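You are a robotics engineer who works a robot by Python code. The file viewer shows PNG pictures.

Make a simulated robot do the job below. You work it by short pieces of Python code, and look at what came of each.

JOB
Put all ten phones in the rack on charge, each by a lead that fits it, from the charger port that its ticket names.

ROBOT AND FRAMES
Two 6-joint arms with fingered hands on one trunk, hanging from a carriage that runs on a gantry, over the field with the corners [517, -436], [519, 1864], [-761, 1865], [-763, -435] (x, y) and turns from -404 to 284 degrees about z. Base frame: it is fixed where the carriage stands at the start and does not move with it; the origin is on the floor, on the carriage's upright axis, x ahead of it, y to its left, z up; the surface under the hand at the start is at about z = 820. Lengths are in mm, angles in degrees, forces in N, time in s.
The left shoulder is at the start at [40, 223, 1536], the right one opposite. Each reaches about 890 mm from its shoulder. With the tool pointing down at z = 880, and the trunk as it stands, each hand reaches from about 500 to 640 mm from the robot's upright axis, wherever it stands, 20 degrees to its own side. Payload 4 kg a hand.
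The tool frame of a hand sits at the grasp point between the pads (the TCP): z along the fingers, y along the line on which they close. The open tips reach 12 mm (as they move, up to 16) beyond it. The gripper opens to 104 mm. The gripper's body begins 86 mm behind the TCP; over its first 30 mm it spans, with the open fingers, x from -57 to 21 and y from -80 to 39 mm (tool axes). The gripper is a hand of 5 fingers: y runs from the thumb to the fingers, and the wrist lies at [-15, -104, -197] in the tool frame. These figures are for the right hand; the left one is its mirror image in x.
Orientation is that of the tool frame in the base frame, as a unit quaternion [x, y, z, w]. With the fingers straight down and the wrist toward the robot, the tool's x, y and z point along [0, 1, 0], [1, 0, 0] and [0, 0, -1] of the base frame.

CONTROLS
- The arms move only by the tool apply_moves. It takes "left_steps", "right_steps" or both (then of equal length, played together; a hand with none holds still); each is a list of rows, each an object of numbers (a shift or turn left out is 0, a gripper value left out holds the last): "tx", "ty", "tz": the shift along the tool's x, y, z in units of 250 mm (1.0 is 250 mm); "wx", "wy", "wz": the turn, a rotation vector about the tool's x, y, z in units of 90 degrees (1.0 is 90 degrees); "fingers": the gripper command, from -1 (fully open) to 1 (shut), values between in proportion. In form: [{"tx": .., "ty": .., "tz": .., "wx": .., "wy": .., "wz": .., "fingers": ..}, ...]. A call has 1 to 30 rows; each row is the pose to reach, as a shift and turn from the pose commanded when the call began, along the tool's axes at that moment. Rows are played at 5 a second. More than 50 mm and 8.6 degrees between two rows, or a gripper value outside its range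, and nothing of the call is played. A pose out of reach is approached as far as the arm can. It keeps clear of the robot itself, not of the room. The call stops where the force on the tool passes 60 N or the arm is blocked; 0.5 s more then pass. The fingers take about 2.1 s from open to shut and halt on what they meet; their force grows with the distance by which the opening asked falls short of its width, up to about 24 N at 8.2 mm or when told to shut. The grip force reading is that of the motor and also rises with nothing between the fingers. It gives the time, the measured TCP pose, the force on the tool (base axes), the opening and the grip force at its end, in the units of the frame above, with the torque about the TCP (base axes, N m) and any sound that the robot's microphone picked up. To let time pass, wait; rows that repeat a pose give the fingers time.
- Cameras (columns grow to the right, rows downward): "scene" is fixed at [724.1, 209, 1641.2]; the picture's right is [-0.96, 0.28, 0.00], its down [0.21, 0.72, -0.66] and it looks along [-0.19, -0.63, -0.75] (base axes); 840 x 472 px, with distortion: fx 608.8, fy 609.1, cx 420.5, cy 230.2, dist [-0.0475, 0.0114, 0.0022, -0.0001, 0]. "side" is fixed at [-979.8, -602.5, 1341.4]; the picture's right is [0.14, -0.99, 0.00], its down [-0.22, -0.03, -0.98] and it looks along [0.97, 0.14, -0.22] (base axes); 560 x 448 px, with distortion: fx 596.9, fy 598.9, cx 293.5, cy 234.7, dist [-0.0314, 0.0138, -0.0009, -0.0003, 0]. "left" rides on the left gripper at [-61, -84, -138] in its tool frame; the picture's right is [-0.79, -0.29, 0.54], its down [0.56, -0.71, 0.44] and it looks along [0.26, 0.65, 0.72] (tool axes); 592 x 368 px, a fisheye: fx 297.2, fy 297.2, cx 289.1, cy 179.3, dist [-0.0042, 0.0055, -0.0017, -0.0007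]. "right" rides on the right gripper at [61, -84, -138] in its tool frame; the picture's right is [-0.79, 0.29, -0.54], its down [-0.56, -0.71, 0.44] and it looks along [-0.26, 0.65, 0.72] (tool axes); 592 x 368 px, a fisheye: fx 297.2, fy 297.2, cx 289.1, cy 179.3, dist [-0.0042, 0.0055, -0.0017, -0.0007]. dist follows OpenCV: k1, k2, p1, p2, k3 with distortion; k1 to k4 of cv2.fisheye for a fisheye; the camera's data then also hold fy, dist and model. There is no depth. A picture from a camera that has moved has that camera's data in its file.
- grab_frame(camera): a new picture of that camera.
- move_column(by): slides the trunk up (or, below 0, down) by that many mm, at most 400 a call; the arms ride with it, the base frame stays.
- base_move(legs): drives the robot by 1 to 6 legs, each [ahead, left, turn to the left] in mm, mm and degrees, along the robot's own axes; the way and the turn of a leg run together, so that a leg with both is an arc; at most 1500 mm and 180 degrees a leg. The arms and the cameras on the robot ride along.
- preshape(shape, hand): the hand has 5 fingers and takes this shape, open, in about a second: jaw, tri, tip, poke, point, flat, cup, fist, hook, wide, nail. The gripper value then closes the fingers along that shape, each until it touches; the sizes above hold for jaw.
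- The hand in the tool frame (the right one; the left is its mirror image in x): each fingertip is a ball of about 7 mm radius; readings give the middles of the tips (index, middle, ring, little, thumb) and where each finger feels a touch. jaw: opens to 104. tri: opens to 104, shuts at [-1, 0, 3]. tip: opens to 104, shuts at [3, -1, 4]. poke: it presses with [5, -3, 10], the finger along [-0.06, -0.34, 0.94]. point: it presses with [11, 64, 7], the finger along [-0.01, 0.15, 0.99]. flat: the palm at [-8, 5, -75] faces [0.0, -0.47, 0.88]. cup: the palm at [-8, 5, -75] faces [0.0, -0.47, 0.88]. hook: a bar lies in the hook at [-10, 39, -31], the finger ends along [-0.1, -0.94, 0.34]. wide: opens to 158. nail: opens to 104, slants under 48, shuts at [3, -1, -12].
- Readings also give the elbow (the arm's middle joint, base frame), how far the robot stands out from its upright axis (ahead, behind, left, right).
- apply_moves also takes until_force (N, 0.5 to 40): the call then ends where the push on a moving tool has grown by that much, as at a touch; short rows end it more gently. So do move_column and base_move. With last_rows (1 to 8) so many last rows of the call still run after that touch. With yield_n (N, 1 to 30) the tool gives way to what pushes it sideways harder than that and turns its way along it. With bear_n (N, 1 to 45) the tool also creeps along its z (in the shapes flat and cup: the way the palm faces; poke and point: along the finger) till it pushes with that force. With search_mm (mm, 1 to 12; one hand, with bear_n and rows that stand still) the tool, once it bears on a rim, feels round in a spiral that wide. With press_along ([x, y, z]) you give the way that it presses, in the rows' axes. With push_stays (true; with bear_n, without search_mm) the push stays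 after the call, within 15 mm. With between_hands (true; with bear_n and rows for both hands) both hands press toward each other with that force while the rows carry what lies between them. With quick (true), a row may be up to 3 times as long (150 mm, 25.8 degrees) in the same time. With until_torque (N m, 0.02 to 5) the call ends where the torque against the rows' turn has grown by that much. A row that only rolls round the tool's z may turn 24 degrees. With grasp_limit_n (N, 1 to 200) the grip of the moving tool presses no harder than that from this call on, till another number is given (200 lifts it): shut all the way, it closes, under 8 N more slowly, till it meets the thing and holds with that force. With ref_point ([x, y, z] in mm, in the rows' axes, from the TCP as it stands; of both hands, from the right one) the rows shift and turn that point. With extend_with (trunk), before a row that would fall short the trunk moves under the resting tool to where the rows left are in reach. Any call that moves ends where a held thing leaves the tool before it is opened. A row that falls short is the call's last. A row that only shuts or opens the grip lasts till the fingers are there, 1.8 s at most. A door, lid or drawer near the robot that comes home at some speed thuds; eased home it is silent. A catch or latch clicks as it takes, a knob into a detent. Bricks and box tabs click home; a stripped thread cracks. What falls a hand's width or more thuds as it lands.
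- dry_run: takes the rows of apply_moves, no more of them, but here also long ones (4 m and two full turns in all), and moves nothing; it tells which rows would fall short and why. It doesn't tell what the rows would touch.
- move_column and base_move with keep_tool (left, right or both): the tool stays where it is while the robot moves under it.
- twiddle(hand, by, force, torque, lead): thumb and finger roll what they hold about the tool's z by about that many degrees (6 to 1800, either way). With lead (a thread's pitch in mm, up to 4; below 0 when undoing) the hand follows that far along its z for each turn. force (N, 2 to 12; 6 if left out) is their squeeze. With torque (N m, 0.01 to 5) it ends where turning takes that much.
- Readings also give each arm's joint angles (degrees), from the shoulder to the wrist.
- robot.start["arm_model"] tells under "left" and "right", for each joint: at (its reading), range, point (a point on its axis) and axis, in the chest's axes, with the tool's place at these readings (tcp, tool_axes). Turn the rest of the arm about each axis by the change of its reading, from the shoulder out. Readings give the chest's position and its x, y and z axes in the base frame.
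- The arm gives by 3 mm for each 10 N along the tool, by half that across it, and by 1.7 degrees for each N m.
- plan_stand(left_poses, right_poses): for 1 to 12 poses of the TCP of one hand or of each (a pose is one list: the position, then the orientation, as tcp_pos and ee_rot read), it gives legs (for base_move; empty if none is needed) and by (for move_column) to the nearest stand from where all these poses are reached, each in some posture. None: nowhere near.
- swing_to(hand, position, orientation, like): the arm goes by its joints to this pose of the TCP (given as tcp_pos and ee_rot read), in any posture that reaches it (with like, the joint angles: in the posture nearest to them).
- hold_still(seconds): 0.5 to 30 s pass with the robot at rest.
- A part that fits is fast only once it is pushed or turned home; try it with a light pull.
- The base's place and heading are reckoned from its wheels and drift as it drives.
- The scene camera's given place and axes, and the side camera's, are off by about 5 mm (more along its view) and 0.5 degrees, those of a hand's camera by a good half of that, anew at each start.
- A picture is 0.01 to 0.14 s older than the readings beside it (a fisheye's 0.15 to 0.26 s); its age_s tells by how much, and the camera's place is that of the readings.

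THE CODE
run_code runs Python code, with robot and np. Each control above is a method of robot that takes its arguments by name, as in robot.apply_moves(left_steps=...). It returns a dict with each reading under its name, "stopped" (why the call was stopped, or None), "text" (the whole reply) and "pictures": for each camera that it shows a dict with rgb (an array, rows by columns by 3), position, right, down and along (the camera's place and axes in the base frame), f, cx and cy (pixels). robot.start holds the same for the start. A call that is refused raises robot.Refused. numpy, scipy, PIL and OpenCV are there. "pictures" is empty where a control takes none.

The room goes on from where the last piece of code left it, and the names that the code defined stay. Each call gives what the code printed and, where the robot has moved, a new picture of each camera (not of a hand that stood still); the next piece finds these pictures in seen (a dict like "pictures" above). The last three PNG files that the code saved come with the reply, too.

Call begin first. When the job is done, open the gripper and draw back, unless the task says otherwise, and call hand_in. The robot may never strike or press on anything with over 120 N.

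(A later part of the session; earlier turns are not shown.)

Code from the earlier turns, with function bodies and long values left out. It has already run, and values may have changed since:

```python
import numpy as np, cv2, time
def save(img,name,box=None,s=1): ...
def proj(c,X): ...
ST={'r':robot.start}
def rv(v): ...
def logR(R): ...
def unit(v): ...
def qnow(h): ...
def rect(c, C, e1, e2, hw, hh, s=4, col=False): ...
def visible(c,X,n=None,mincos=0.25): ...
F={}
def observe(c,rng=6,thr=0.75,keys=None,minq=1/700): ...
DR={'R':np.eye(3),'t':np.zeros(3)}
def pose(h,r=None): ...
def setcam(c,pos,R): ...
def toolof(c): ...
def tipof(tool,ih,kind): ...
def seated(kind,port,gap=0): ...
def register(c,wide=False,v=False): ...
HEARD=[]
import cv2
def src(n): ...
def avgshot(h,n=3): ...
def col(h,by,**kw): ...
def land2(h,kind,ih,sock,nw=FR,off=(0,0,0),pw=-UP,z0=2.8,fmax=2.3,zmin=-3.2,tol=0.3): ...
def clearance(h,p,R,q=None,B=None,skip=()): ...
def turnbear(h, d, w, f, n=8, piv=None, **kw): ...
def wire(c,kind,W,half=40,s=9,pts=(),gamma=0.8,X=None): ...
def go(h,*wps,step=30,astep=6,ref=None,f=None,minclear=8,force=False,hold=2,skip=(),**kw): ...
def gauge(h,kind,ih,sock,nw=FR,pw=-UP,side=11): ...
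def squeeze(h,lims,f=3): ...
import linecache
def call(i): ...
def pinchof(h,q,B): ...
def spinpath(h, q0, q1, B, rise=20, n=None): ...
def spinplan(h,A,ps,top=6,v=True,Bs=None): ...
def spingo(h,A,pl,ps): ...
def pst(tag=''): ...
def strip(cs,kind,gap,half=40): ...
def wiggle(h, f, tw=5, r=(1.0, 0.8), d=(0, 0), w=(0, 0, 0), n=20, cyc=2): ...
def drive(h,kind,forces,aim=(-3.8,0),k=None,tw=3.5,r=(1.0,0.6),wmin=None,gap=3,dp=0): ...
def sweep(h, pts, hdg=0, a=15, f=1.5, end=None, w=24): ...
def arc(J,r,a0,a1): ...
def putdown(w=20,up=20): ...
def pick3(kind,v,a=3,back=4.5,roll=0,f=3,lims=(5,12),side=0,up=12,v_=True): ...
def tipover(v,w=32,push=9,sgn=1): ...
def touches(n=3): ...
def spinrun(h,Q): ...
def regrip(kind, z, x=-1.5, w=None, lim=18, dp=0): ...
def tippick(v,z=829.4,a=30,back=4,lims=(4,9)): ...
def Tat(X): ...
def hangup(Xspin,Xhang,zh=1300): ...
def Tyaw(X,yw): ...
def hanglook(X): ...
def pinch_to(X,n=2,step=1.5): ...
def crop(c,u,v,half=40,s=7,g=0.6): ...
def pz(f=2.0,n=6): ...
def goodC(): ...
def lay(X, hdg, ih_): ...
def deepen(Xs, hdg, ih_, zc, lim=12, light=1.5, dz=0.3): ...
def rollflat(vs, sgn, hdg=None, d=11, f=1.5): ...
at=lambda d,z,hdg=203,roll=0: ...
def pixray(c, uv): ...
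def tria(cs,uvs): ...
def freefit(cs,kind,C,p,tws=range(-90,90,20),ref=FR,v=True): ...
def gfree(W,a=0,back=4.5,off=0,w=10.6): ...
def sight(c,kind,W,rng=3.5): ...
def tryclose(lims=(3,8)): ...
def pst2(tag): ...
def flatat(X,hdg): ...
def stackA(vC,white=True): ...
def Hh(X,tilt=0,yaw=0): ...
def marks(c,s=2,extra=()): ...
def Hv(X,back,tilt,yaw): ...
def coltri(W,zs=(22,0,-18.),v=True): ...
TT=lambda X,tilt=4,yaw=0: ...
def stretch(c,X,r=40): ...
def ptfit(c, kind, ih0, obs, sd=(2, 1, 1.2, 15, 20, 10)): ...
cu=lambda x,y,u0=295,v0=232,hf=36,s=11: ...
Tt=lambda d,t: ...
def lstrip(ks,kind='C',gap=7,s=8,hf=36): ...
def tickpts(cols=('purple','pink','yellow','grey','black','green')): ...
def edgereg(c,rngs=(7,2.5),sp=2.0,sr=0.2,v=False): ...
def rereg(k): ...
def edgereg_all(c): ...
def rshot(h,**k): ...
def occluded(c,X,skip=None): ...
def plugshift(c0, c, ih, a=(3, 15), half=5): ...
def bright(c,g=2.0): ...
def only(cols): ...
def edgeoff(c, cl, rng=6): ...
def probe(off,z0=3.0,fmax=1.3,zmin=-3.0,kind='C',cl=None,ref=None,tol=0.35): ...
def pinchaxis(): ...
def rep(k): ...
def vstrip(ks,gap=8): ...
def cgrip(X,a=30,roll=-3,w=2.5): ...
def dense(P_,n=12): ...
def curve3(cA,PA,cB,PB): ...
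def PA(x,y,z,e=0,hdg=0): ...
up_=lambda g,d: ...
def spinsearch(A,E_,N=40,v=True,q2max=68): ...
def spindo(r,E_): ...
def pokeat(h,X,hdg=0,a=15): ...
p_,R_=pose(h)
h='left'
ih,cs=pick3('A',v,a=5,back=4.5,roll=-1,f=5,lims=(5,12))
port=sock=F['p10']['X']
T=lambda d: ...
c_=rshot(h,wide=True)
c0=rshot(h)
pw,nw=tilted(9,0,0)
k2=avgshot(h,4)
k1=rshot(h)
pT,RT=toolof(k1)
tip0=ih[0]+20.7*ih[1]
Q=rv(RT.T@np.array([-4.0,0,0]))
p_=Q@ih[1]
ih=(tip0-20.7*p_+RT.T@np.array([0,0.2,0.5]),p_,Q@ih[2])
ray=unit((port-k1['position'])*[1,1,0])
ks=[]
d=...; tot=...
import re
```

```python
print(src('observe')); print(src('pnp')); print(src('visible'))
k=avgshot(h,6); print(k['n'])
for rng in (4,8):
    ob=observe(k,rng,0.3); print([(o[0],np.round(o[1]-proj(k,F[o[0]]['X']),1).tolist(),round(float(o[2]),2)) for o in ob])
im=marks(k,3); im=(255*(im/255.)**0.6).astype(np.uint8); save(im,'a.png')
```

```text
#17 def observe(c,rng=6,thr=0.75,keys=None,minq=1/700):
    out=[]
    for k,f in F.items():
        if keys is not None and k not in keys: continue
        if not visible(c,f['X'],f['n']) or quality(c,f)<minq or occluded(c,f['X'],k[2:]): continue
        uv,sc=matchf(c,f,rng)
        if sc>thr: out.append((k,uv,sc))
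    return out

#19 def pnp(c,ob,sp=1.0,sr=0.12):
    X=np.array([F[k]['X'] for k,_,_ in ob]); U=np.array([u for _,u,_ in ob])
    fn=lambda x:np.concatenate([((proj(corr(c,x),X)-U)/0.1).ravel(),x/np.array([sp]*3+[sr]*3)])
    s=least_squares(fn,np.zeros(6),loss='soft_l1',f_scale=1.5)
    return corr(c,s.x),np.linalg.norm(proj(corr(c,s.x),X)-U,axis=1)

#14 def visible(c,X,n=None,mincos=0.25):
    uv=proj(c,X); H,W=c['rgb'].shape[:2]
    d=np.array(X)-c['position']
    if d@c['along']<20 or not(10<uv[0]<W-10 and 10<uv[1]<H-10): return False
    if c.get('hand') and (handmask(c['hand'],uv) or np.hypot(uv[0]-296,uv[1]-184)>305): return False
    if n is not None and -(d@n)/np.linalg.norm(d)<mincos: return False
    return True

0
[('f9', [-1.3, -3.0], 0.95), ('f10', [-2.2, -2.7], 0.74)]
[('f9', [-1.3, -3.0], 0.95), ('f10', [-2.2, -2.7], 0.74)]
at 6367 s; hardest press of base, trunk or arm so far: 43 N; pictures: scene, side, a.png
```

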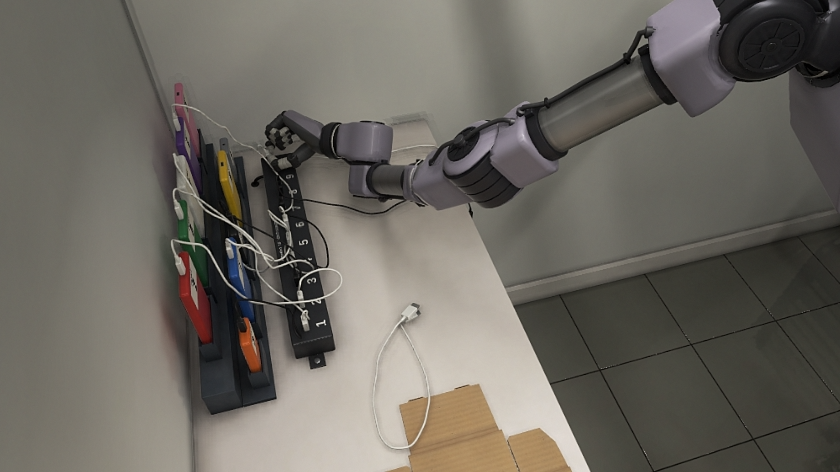

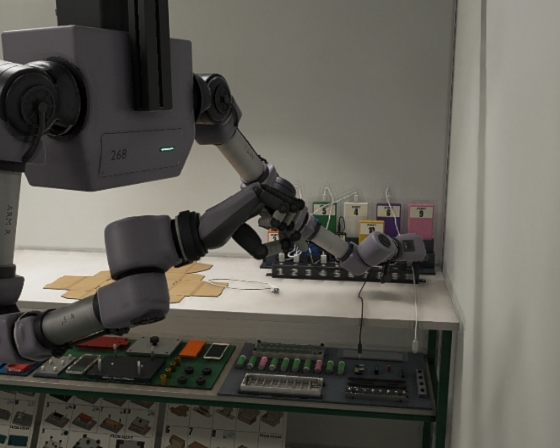

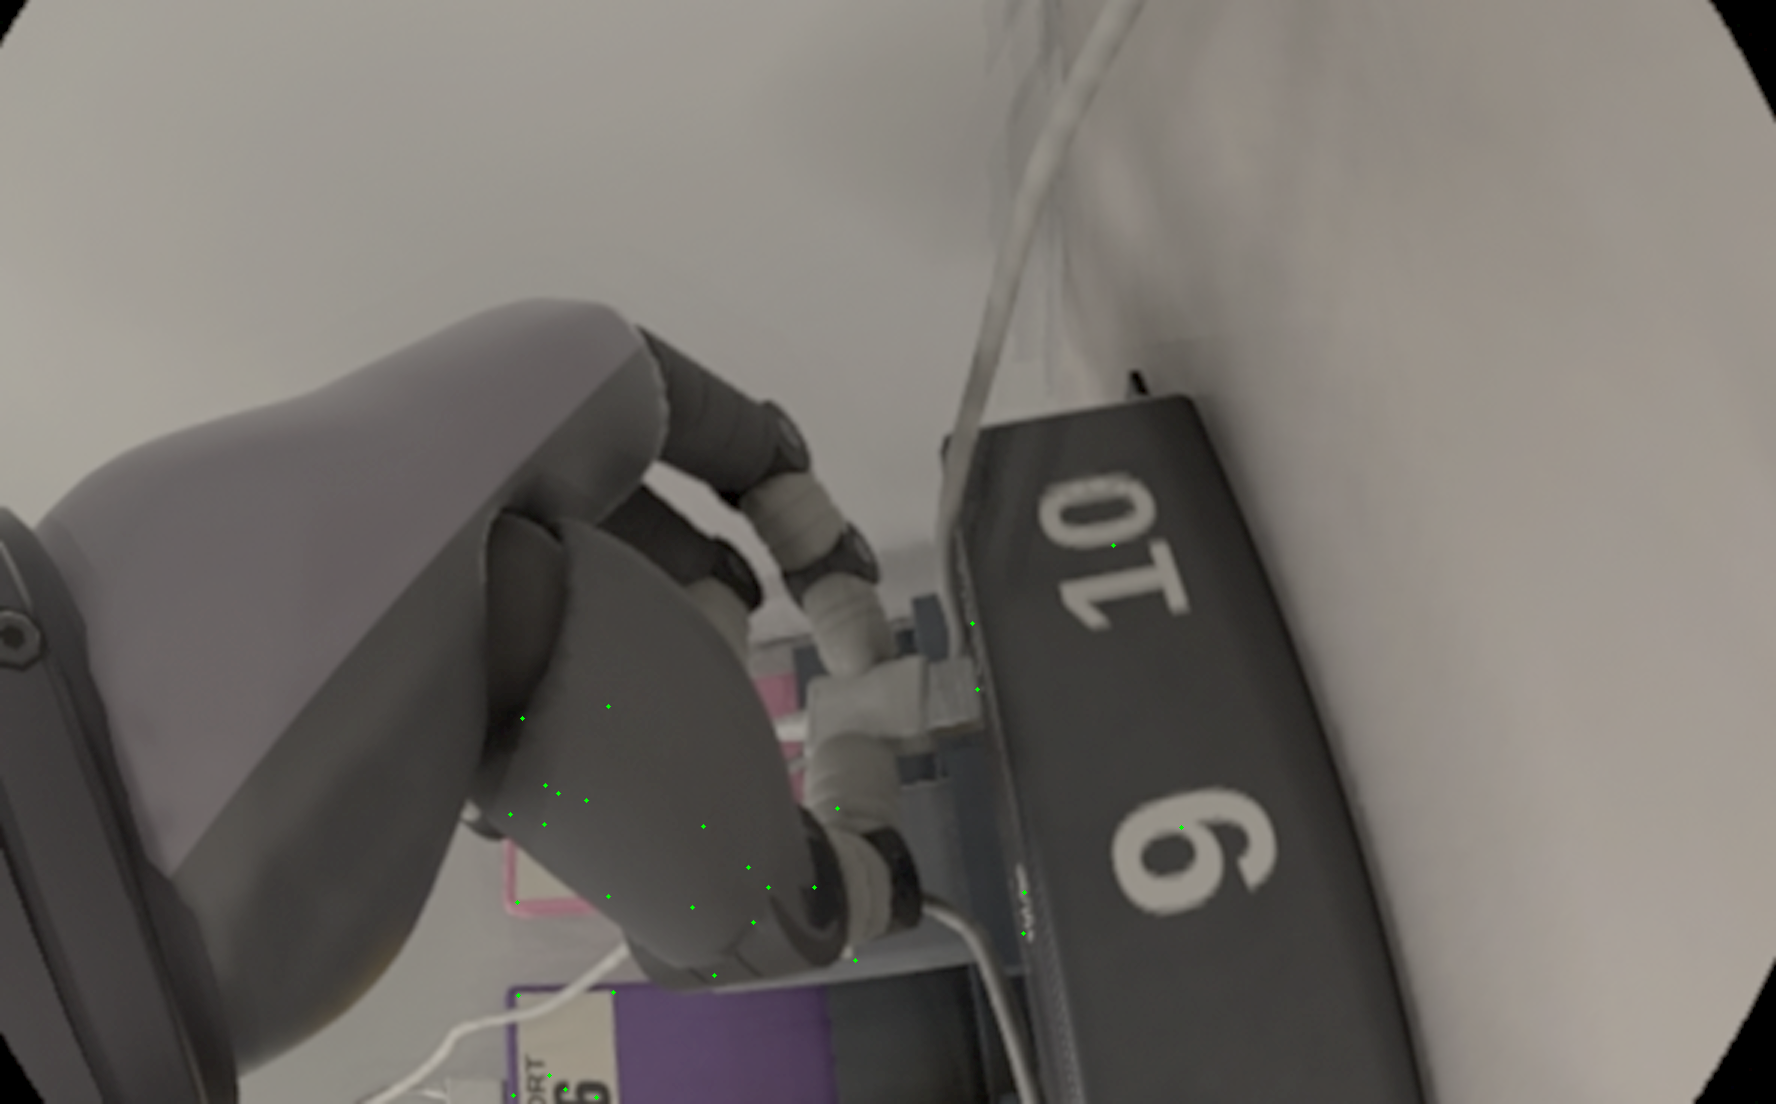

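```python
cands=[(n_,globals()[n_]) for n_ in ('c0','c_','k1','k2','c1')]+[('cs%d'%i,c) for i,c in enumerate(cs)]
for n_,c in cands:
    f=F['f10']; print(n_,c['n'],np.round(c['position']),visible(c,f['X'],f['n']),[(o[0],np.round(o[1]-proj(c,F[o[0]]['X']),1).tolist(),round(float(o[2]),2)) for o in observe(c,3,0.5,keys=['f8','f9','f10','d9','d10'])])
for n_ in ('f9','f10'): print({a:b for a,b in F[n_].items() if a!='tpl'},F[n_]['tpl'].shape)
def nrm(a): a=a.astype(float); return (255*(a-a.min())/(a.max()-a.min())).astype(np.uint8)
row=[np.hstack([nrm(F[n_]['tpl'])]+[nrm(rect(c,F[n_]['X'],F[n_]['e1'],F[n_]['e2'],F[n_]['hw'],F[n_]['hh'],4)) for c in (c_,c0,k)]) for n_ in ('f9','f10')]
Wd=max(r.shape[1] for r in row); im=np.vstack([np.pad(r,((0,0),(0,Wd-r.shape[1]))) for r in row]); save(cv2.resize(np.dstack([im]*3),None,fx=3,fy=3),'a.png')
```

```text
c0 6 [ 561. -633.  872.] True [('f9', [0.1, -0.0], 0.98), ('f10', [-0.3, -0.7], 0.79)]
c_ 14 [ 511. -634.  926.] True [('f8', [0.1, 0.3], 0.98), ('f9', [-0.0, -0.1], 0.98), ('f10', [-0.4, -0.2], 0.79)]
k1 3 [ 598. -638.  870.] True [('f9', [-0.0, -0.0], 0.95), ('f10', [-0.8, 0.5], 0.72)]
k2 3 [ 598. -639.  866.] True [('f9', [-0.0, -0.0], 0.95), ('f10', [-0.6, -0.2], 0.74)]
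c1 3 [ 609. -630.  861.] True [('f9', [0.0, -0.1], 0.95), ('f10', [-1.2, -0.7], 0.75)]
cs0 14 [ 543. -730.  955.] True [('d9', [-0.0, 0.1], 0.98), ('d10', [0.1, -0.0], 0.98), ('f10', [-0.3, -0.3], 0.78)]
cs1 10 [ 543. -730.  954.] True [('d9', [-0.1, 0.2], 0.97), ('d10', [0.0, -0.0], 0.98), ('f10', [-0.4, -0.2], 0.78)]
cs2 11 [ 543. -729.  964.] True [('d9', [0.0, 0.1], 0.98), ('d10', [0.0, -0.0], 0.98), ('f9', [-0.3, 0.1], 0.98), ('f10', [-0.3, -0.4], 0.78)]
{'X': array([ 704.21, -661.96,  842.71]), 'e1': array([ 0., -1.,  0.]), 'e2': array([ 0.,  0., -1.]), 'n': array([-1.,  0.,  0.]), 'hw': 14, 'hh': 13} (105, 113)
{'X': array([ 704.13, -701.6 ,  841.14]), 'e1': array([ 0., -1.,  0.]), 'e2': array([ 0.,  0., -1.]), 'n': array([-1.,  0.,  0.]), 'hw': 14, 'hh': 13} (105, 113)
at 6367 s; hardest press of base, trunk or arm so far: 43 N; pictures: a.png
```

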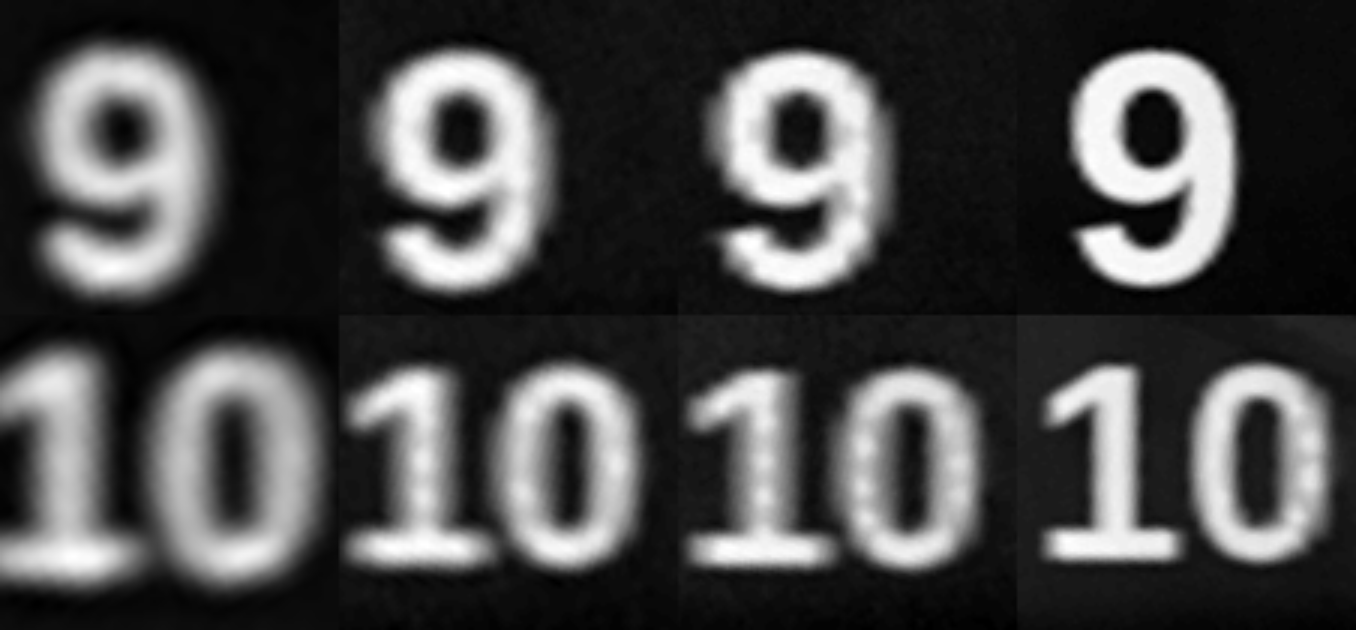

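```python
f=F['f10']; f['tpl_old']=f['tpl']; f['hw']=16
f['tpl']=rect(c_,f['X'],f['e1'],f['e2'],f['hw'],f['hh'],4)
for n_,c in cands: print(n_,c['n'],[(o[0],np.round(o[1]-proj(c,F[o[0]]['X']),1).tolist(),round(float(o[2]),2)) for o in observe(c,3,0.5,keys=['f9','f10'])])
def rereg2(k):
    c=setcam(k,DR['R']@k['cal'][0]+DR['t'],DR['R']@k['cal'][1]); c,n=register(c); c['n']=n; p,R=toolof(c); c['tips']=np.array([p+R@np.array(k['ft'][i]) for i in (0,4)]); print(n,'pinch',np.round(c['tips'].mean(0)-sock,1),'tip',np.round(tipof(toolof(c),ih,'A')-sock,1)); return c
kk=[rereg2(c) for c in [k2]+ks]
save(np.hstack([wire(k,'A',seated('A',port,7.7)[1:],38,6,[port],0.55) for k in kk]),'a.png')
```

```text
c0 6 [('f9', [0.1, -0.0], 0.98), ('f10', [0.2, -0.4], 0.99)]
c_ 14 [('f9', [-0.0, -0.1], 0.98), ('f10', [0.0, -0.0], 1.0)]
k1 3 [('f9', [-0.0, -0.0], 0.95), ('f10', [0.2, 1.1], 0.97)]
k2 3 [('f9', [-0.0, -0.0], 0.95), ('f10', [0.1, 0.4], 0.97)]
c1 3 [('f9', [0.0, -0.1], 0.95), ('f10', [-0.4, -0.2], 0.97)]
cs0 14 [('f10', [-0.6, 0.0], 0.99)]
cs1 10 [('f10', [-0.6, 0.0], 0.99)]
cs2 11 [('f9', [-0.3, 0.1], 0.98), ('f10', [-0.6, -0.0], 0.99)]
4 pinch [-0.2  0.6 23.8] tip [-0.2 -0.3 -0. ]
2 pinch [ 1.2 -0.2 22.3] tip [ 1.4 -0.1 -1.2]
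3 pinch [-1.8 -0.  23.8] tip [-2.2  0.6  0.3]
2 pinch [ 3.5 -0.4 22.2] tip [ 3.6  0.1 -1.4]
at 6367 s; hardest press of base, trunk or arm so far: 43 N; pictures: a.png
```

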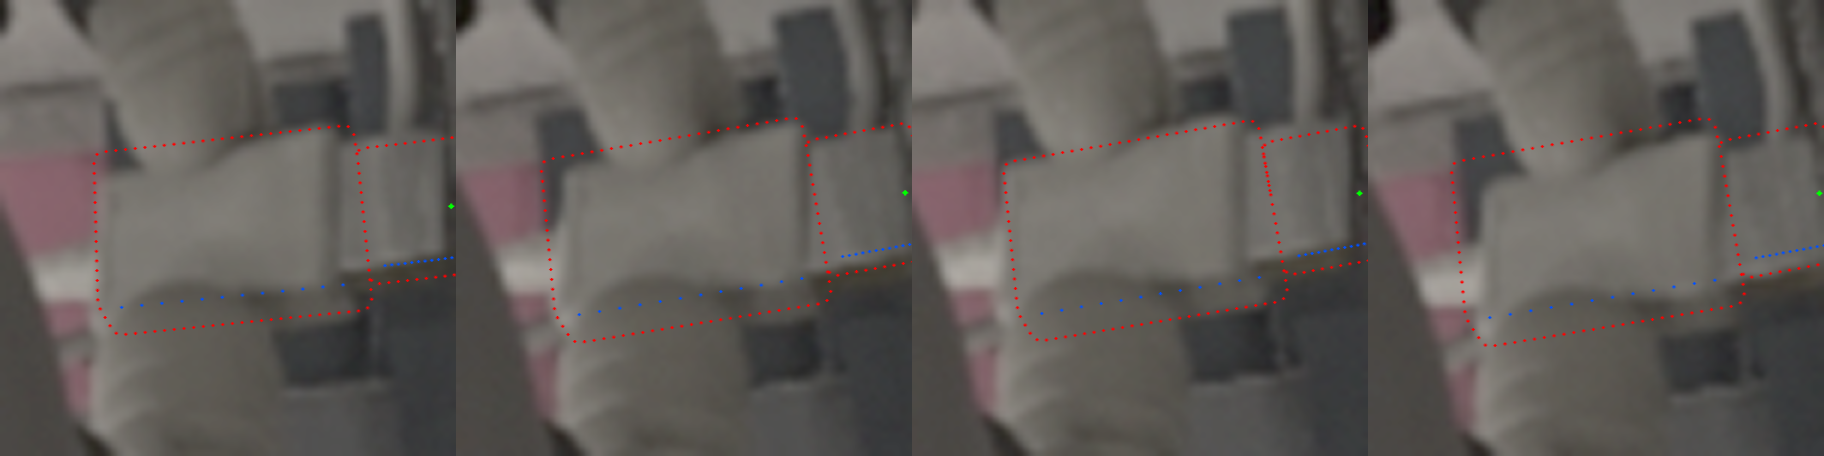

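```python
cs=[]; n0=len(HEARD); k=pst('0')
turnbear(h,(-3.5,0.3),(0,0,0),3.5); k=pst('1'); cs.append(k)
turnbear(h,(-2.5,0.3),(0,0,0),4); k=pst('2'); cs.append(k)
wiggle(h,5,tw=4,r=(1.0,0.9),d=(0,0),w=(0,0,0)); k=pst('5'); cs.append(k)
print(ST['r'].get(h+'_touch'),np.round(qnow(h)))
strip(cs,'A',7)
```

```text
0 pinch [ 3.5 -0.4 22.2] F [ 0.3 -0.1  1.5] yaw 0.1 roll 10.1 pitch 24 w 7.6 n 2
1 pinch [ 0.3 -0.6 22.1] F [ 1.5 -1.5  3.8] yaw 0.1 roll 10.1 pitch 24 w 7.5 n 2
2 pinch [-1.2 -0.2 22.3] F [ 1.6 -1.8  3.4] yaw 0.0 roll 10.0 pitch 24 w 7.5 n 2
5 pinch [-2.1 -0.7 21.6] F [ 1.  -1.3  4.1] yaw -2.4 roll 12.3 pitch 25 w 7.7 n 2
[[-4.5, 5.9, -11.4], None, None, None, [-0.2, -8.7, -12.4]] [ -1.  45.   0.  38. -61. -36.  69.]
at 6378 s; hardest press of base, trunk or arm so far: 43 N; pictures: scene, left, side, a.png
```

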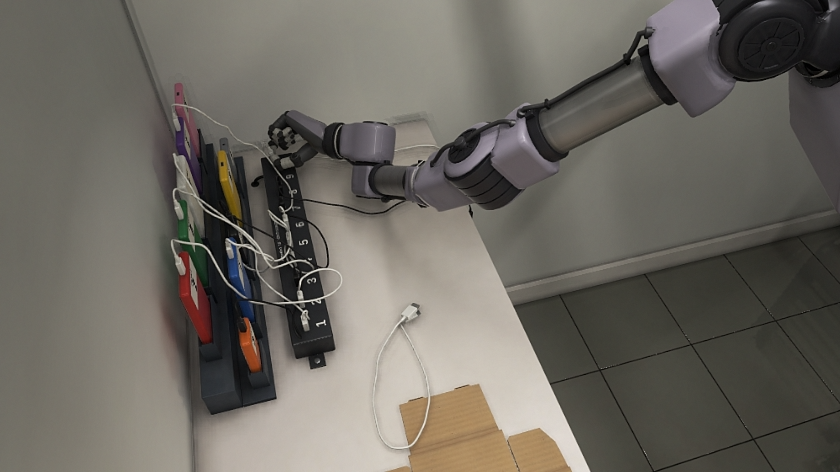

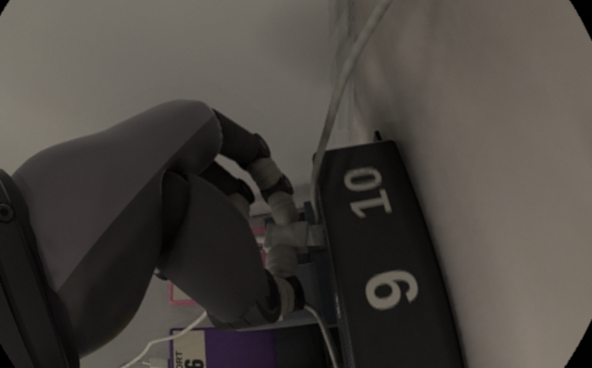

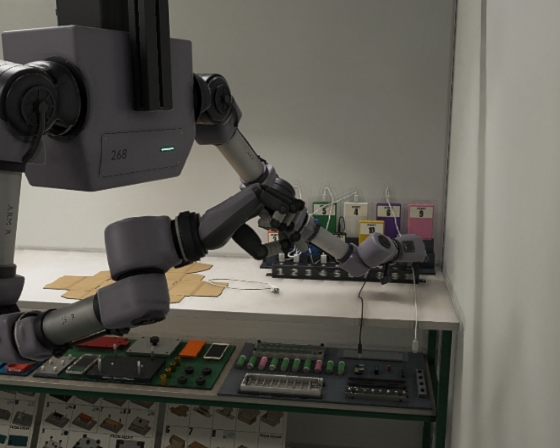

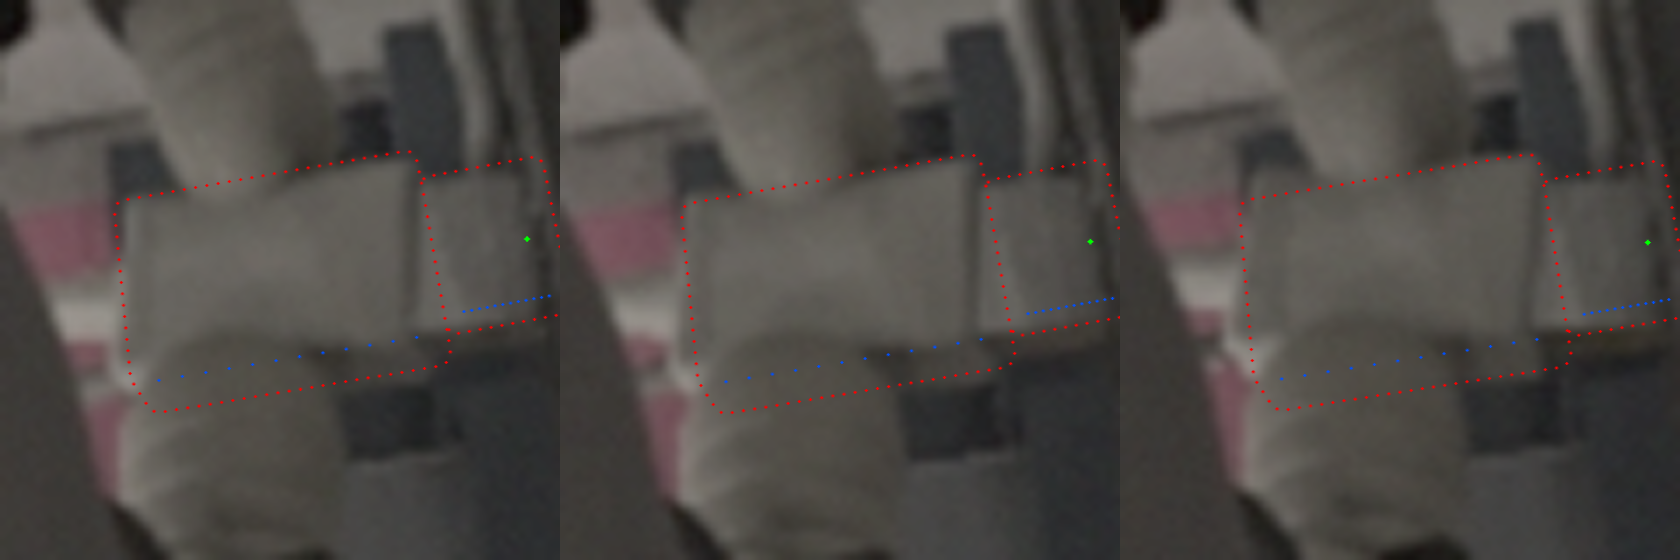

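```python
cs=[]
turnbear(h,(1.0,0.2),(-5,0,0),1.2,n=10); k=pst('1'); cs.append(k)
turnbear(h,(0,0.3),(-4.5,0,0),1.5,n=10); k=pst('2'); cs.append(k)
wiggle(h,4,tw=4,r=(1.0,0.8),d=(-0.5,0),w=(0,0,0)); k=pst('4'); cs.append(k)
print(ST['r'].get(h+'_touch'),np.round(qnow(h)))
strip(cs,'A',7)
```

```text
1 pinch [-1.6  0.4 21.6] F [0.7 0.2 1.6] yaw -0.8 roll 3.8 pitch 25 w 7.6 n 5
2 pinch [-1.4  0.9 21.8] F [0.6 0.4 1.1] yaw -0.8 roll -0.6 pitch 25 w 7.6 n 5
4 pinch [-1.5  1.1 19.9] F [ 1.1 -0.5  4.2] yaw -0.2 roll 1.2 pitch 25 w 6.6 n 5
[[-5.0, 5.2, -9.9], None, None, None, [1.1, -8.7, -11.3]] [ -1.  45.   0.  34. -74. -38.  88.]
at 6389 s; hardest press of base, trunk or arm so far: 43 N; pictures: scene, left, side, a.png
```

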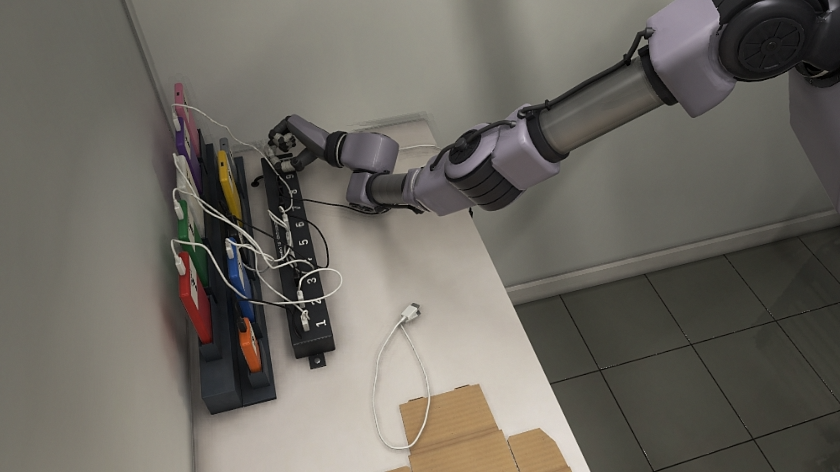

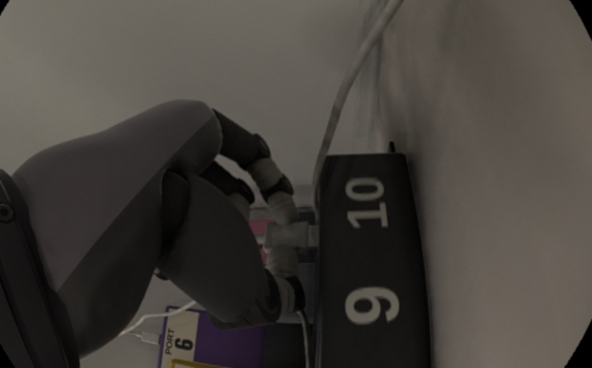

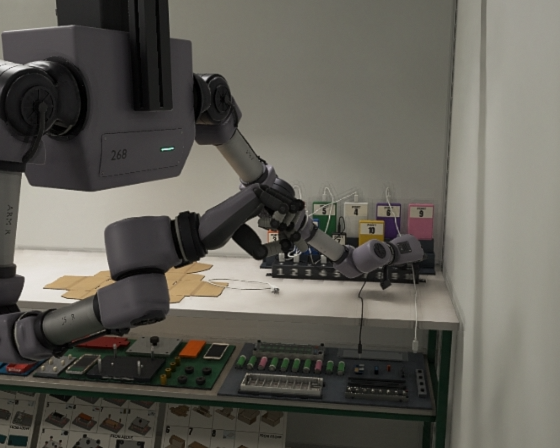

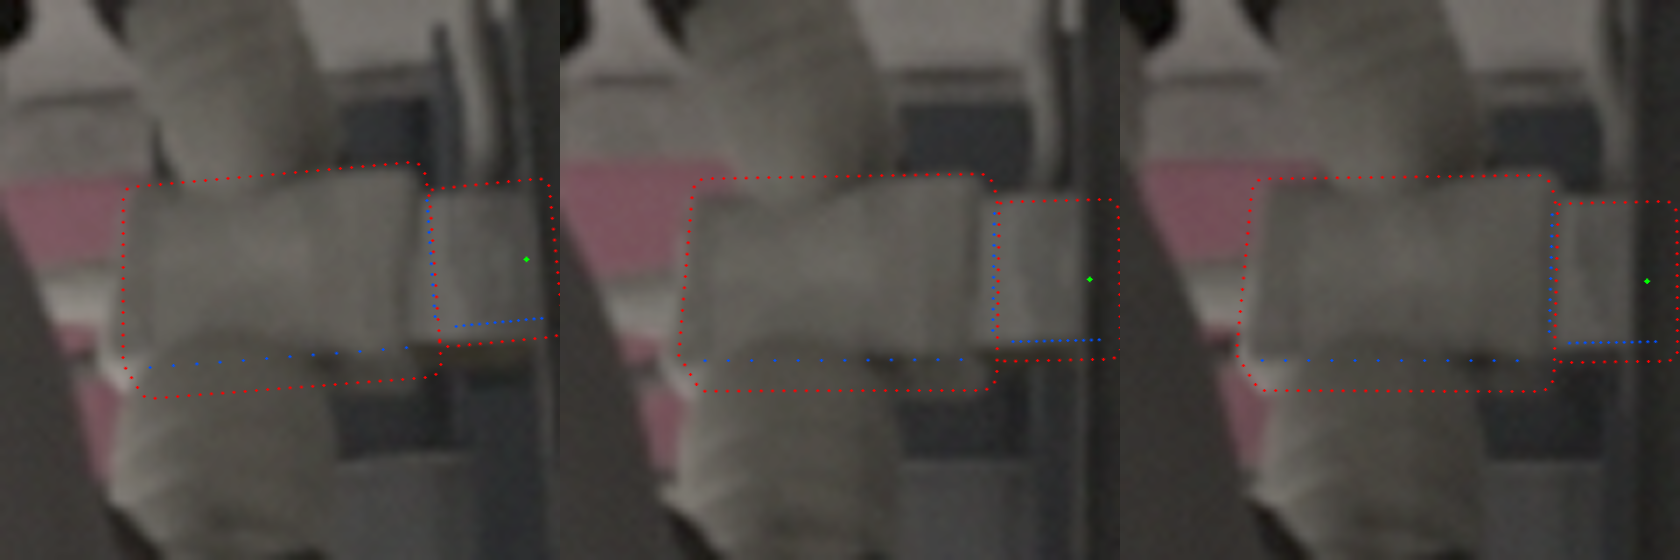

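```python
cs=[]
wiggle(h,6,tw=4,r=(1.0,0.8),d=(-1.0,0),w=(0.5,2,0)); k=pst('6'); cs.append(k)
if k['m'][2]>16: wiggle(h,8,tw=4,r=(1.0,0.8),d=(-0.7,0),w=(0.5,2,0)); k=pst('8'); cs.append(k)
print(ST['r'].get(h+'_touch'),np.round(qnow(h)),clearance(h,*pose(h))[:3])
strip(cs,'A',6)
```

```text
6 pinch [-2.1  0.5 17.8] F [ 0.9 -0.7  6.2] yaw -0.3 roll 1.7 pitch 26 w 6.6 n 5
8 pinch [-1.8 -0.2 16. ] F [0.8 0.1 8.7] yaw 1.4 roll 6.6 pitch 29 w 7.0 n 5
[[-5.2, 5.5, -9.9], None, None, None, [1.1, -9.5, -13.1]] [ -2.  45.   0.  36. -68. -36.  85.] (2.6, 'charger', 9)
at 6400 s; hardest press of base, trunk or arm so far: 43 N; pictures: scene, left, side, a.png
```

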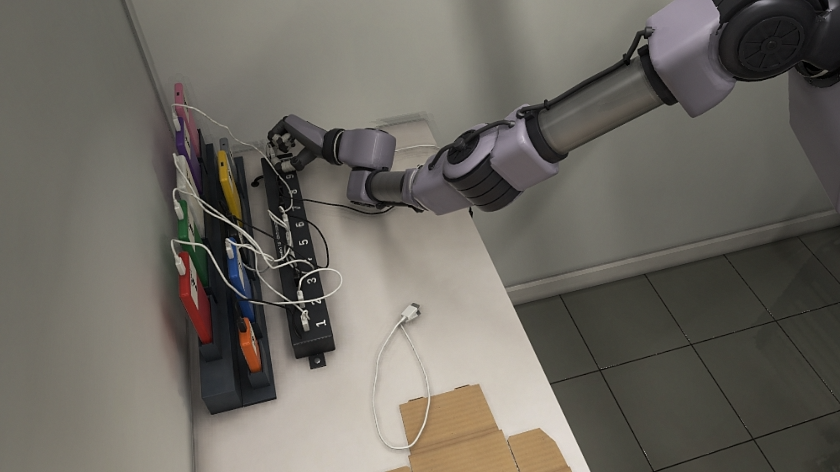

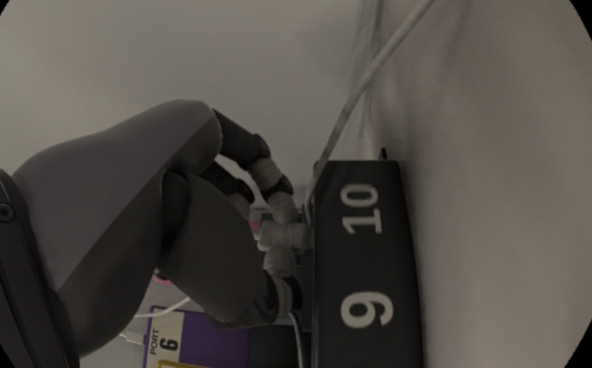

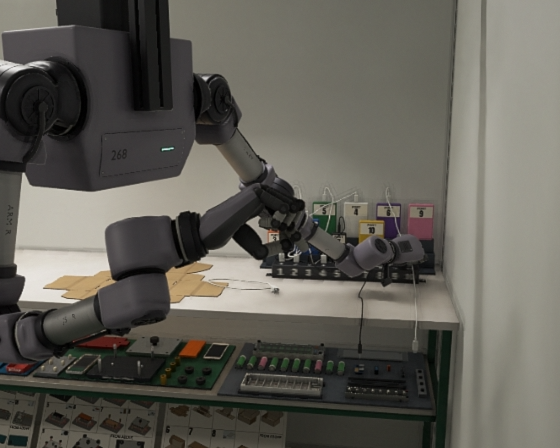

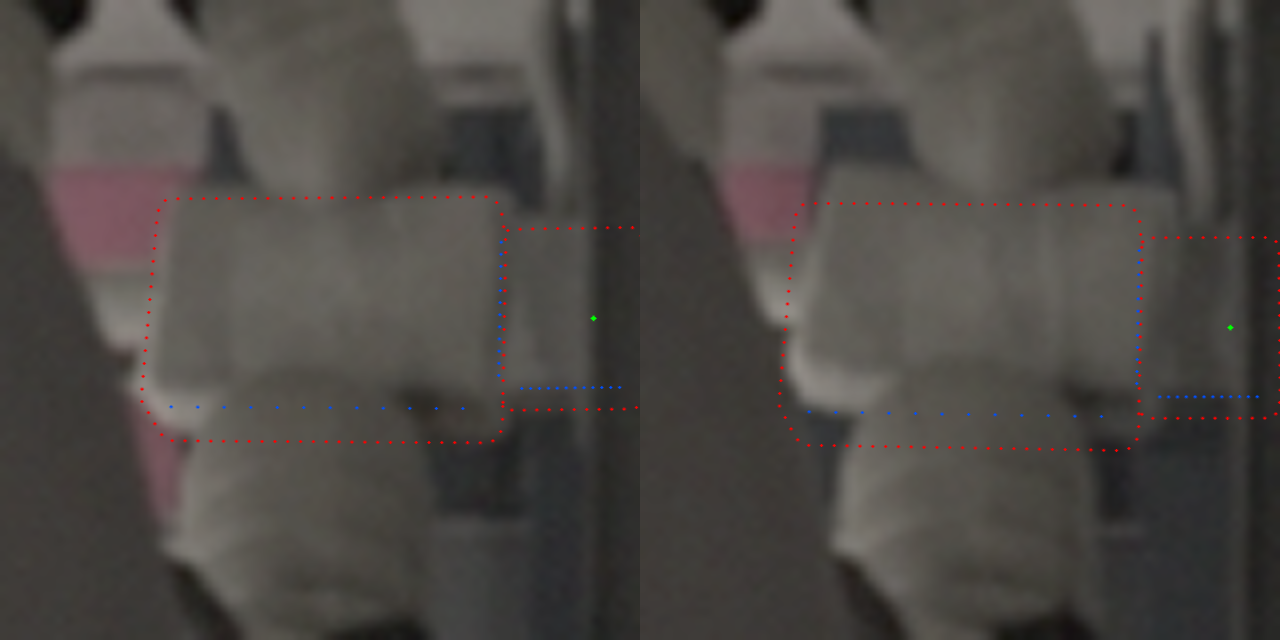

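```python
turnbear(h,(0,1.3),(-2,0,0),3); k=pst('x')
p_,R_=pose(h); go(h,(p_+[0,0,1.5],R_),step=1.5,minclear=-14)
k=regrip('A',21,x=-1.0,w=21,dp=0); print(clearance(h,*pose(h))[:3],np.round(qnow(h)))
strip([k],'A',4.5)
```

```text
x pinch [-2.3  1.1 16.3] F [ 2.4 -2.2  3.2] yaw -0.2 roll 0.6 pitch 28 w 6.5 n 5
Traceback (most recent call last):
  File "code663", line 2, in <module>
    p_,R_=pose(h); go(h,(p_+[0,0,1.5],R_),step=1.5,minclear=-14)
                   ~~^^^^^^^^^^^^^^^^^^^^^^^^^^^^^^^^^^^^^^^^^^^
  File "code295", line 12, in go
    r=play(h,ps,f,**kw); p,R=mpose(h)
TypeError: 'list' object is not callable
at 6403 s; hardest press of base, trunk or arm so far: 43 N; pictures: scene, side
```

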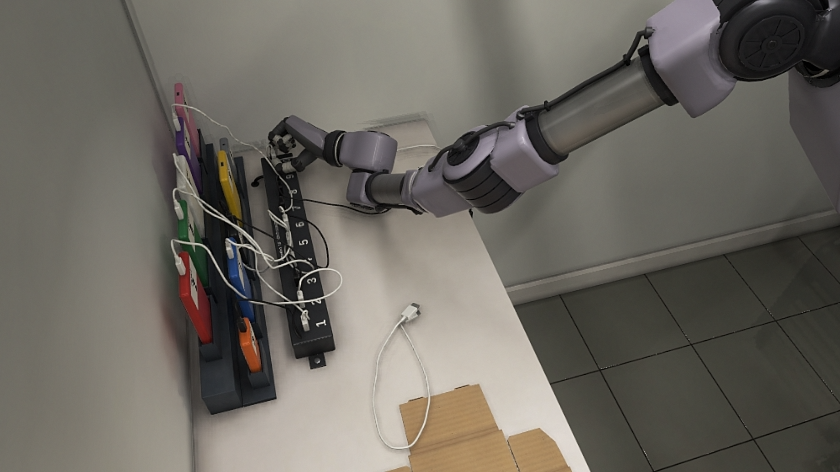

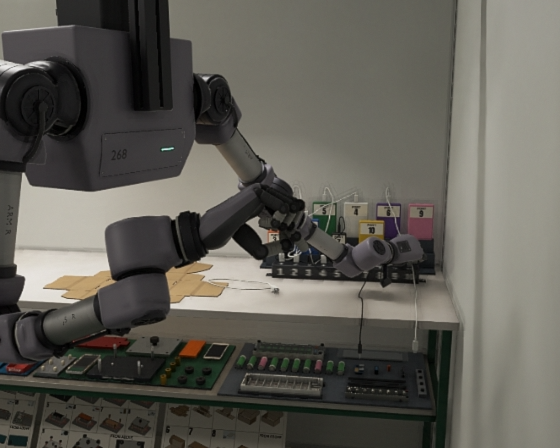

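```python
import re,ast
defs={}
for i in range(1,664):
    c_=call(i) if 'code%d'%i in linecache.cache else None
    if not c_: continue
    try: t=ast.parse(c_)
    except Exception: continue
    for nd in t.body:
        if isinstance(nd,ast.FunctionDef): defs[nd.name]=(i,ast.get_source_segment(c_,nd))
bad=[n for n in defs if not callable(globals().get(n))]; print(bad)
print(src('play'))
for n in bad: print(defs[n][0],defs[n][1][:400])
```

```text
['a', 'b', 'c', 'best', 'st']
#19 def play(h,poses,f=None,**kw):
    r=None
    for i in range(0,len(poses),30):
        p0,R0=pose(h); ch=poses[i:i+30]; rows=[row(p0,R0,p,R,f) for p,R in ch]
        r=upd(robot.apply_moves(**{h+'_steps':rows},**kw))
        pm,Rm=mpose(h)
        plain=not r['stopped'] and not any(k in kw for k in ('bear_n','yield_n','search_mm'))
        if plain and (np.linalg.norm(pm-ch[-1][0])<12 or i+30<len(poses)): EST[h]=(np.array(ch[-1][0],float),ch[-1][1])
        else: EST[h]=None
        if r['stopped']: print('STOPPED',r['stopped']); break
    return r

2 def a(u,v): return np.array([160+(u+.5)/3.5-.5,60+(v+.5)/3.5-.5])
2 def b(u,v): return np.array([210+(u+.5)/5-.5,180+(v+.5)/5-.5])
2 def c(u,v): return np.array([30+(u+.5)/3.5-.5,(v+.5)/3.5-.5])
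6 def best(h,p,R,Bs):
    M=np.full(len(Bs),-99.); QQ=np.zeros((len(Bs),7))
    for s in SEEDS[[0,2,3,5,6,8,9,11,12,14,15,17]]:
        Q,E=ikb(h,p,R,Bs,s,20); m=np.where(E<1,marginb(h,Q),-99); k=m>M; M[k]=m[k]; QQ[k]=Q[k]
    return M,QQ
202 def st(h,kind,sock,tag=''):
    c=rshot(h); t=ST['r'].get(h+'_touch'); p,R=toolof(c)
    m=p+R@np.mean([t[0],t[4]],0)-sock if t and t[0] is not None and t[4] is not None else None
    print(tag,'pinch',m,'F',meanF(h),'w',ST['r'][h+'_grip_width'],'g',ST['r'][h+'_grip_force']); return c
at 6403 s; hardest press of base, trunk or arm so far: 43 N; pictures: none, as the robot has not moved
```

```python
print(type(row),'row' in defs,[n for n in defs if n.startswith('ro')],[ (n,type(globals()[n])) for n in ('rawpose','mpose','pose','path','check')])
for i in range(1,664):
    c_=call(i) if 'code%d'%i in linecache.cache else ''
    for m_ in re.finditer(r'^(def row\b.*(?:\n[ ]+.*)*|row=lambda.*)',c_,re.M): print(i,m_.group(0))
```

```text
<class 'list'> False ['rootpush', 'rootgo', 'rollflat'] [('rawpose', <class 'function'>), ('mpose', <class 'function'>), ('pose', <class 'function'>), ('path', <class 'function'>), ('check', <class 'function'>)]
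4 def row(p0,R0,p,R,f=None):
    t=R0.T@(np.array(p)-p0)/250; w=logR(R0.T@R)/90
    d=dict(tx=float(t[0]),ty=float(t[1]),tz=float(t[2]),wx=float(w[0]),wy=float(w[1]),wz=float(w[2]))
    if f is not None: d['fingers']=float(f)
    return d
at 6403 s; hardest press of base, trunk or arm so far: 43 N; pictures: none, as the robot has not moved
```

```python
def row(p0,R0,p,R,f=None):
    t=R0.T@(np.array(p)-p0)/250; w=logR(R0.T@R)/90
    d=dict(tx=float(t[0]),ty=float(t[1]),tz=float(t[2]),wx=float(w[0]),wy=float(w[1]),wz=float(w[2]))
    if f is not None: d['fingers']=float(f)
    return d
FN={}
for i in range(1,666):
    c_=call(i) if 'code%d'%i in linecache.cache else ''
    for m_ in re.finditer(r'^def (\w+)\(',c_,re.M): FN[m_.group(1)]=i
print([n for n in FN if not callable(globals().get(n))]); KEEP={n:globals()[n] for n in FN if callable(globals().get(n))}
k=regrip('A',21,x=-1.0,w=21,dp=0); print(clearance(h,*pose(h))[:3],np.round(qnow(h)))
strip([k],'A',4.5)
```

```text
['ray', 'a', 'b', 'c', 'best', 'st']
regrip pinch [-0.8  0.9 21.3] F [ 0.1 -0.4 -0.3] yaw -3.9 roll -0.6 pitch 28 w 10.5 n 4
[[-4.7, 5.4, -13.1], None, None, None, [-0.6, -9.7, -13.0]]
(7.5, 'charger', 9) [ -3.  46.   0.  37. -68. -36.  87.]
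at 6413 s; hardest press of base, trunk or arm so far: 43 N; pictures: scene, left, side, a.png
```

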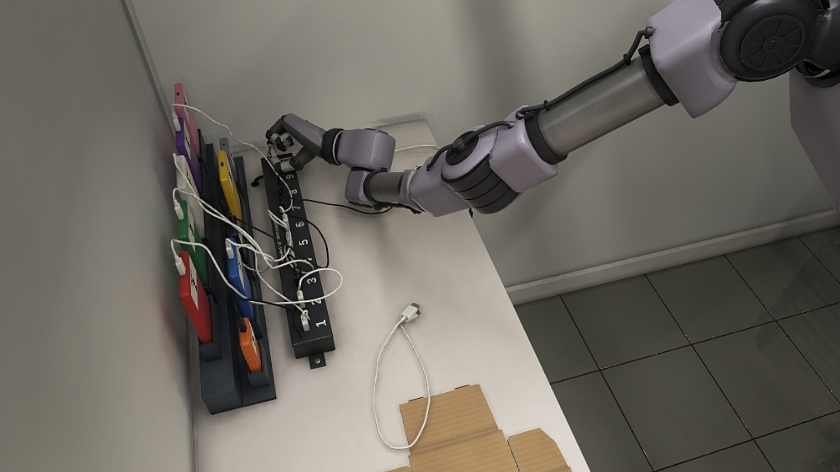

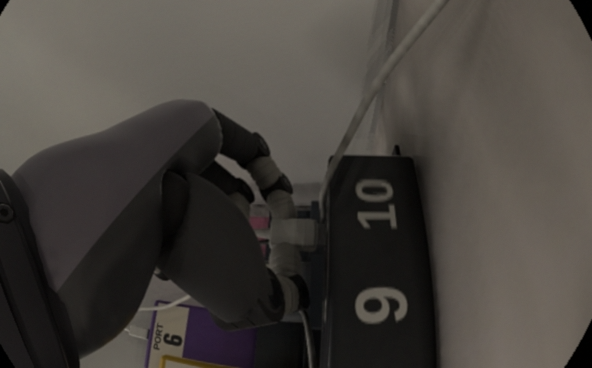

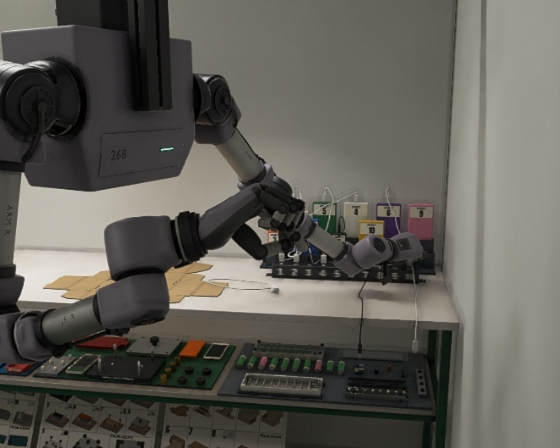

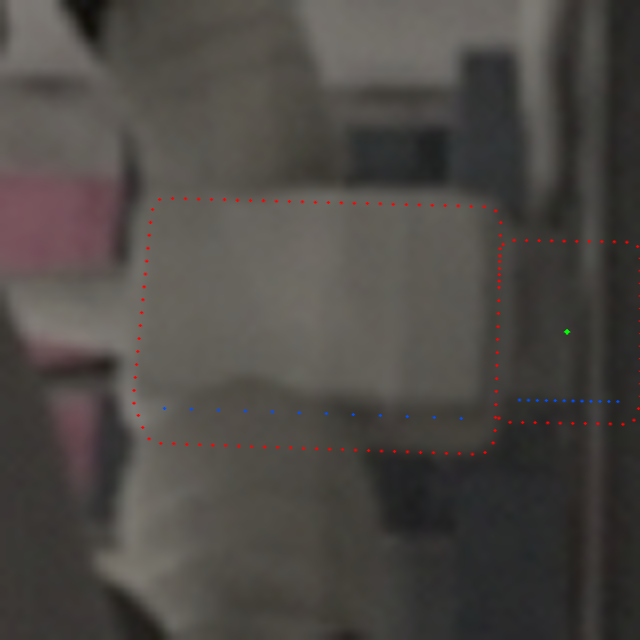

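```python
c_=call(FN['ray']); m_=re.search(r'^def ray\(.*(?:\n[ ]+.*)*',c_,re.M); print(m_.group(0)); exec(m_.group(0),globals()); KEEP['ray']=ray
n0=len(HEARD); ok=drive(h,'A',(9,12,15),aim=(-1.0,1.2),k=k,tw=3,gap=1.5); print(ok,HEARD[n0:],np.round(qnow(h)),clearance(h,*pose(h))[:3],ST['r'].get(h+'_touch'))
```

```text
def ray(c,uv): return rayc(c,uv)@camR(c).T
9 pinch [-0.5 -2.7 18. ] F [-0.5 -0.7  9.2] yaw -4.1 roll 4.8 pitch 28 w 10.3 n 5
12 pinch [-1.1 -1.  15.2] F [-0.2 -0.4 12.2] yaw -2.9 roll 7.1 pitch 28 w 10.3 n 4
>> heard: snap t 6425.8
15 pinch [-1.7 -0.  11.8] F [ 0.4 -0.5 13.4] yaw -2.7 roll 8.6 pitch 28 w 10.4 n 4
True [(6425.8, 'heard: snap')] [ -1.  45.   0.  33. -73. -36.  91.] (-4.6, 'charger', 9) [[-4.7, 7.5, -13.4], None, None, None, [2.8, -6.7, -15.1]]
at 6427 s; hardest press of base, trunk or arm so far: 43 N; pictures: scene, left, side, a.png
```

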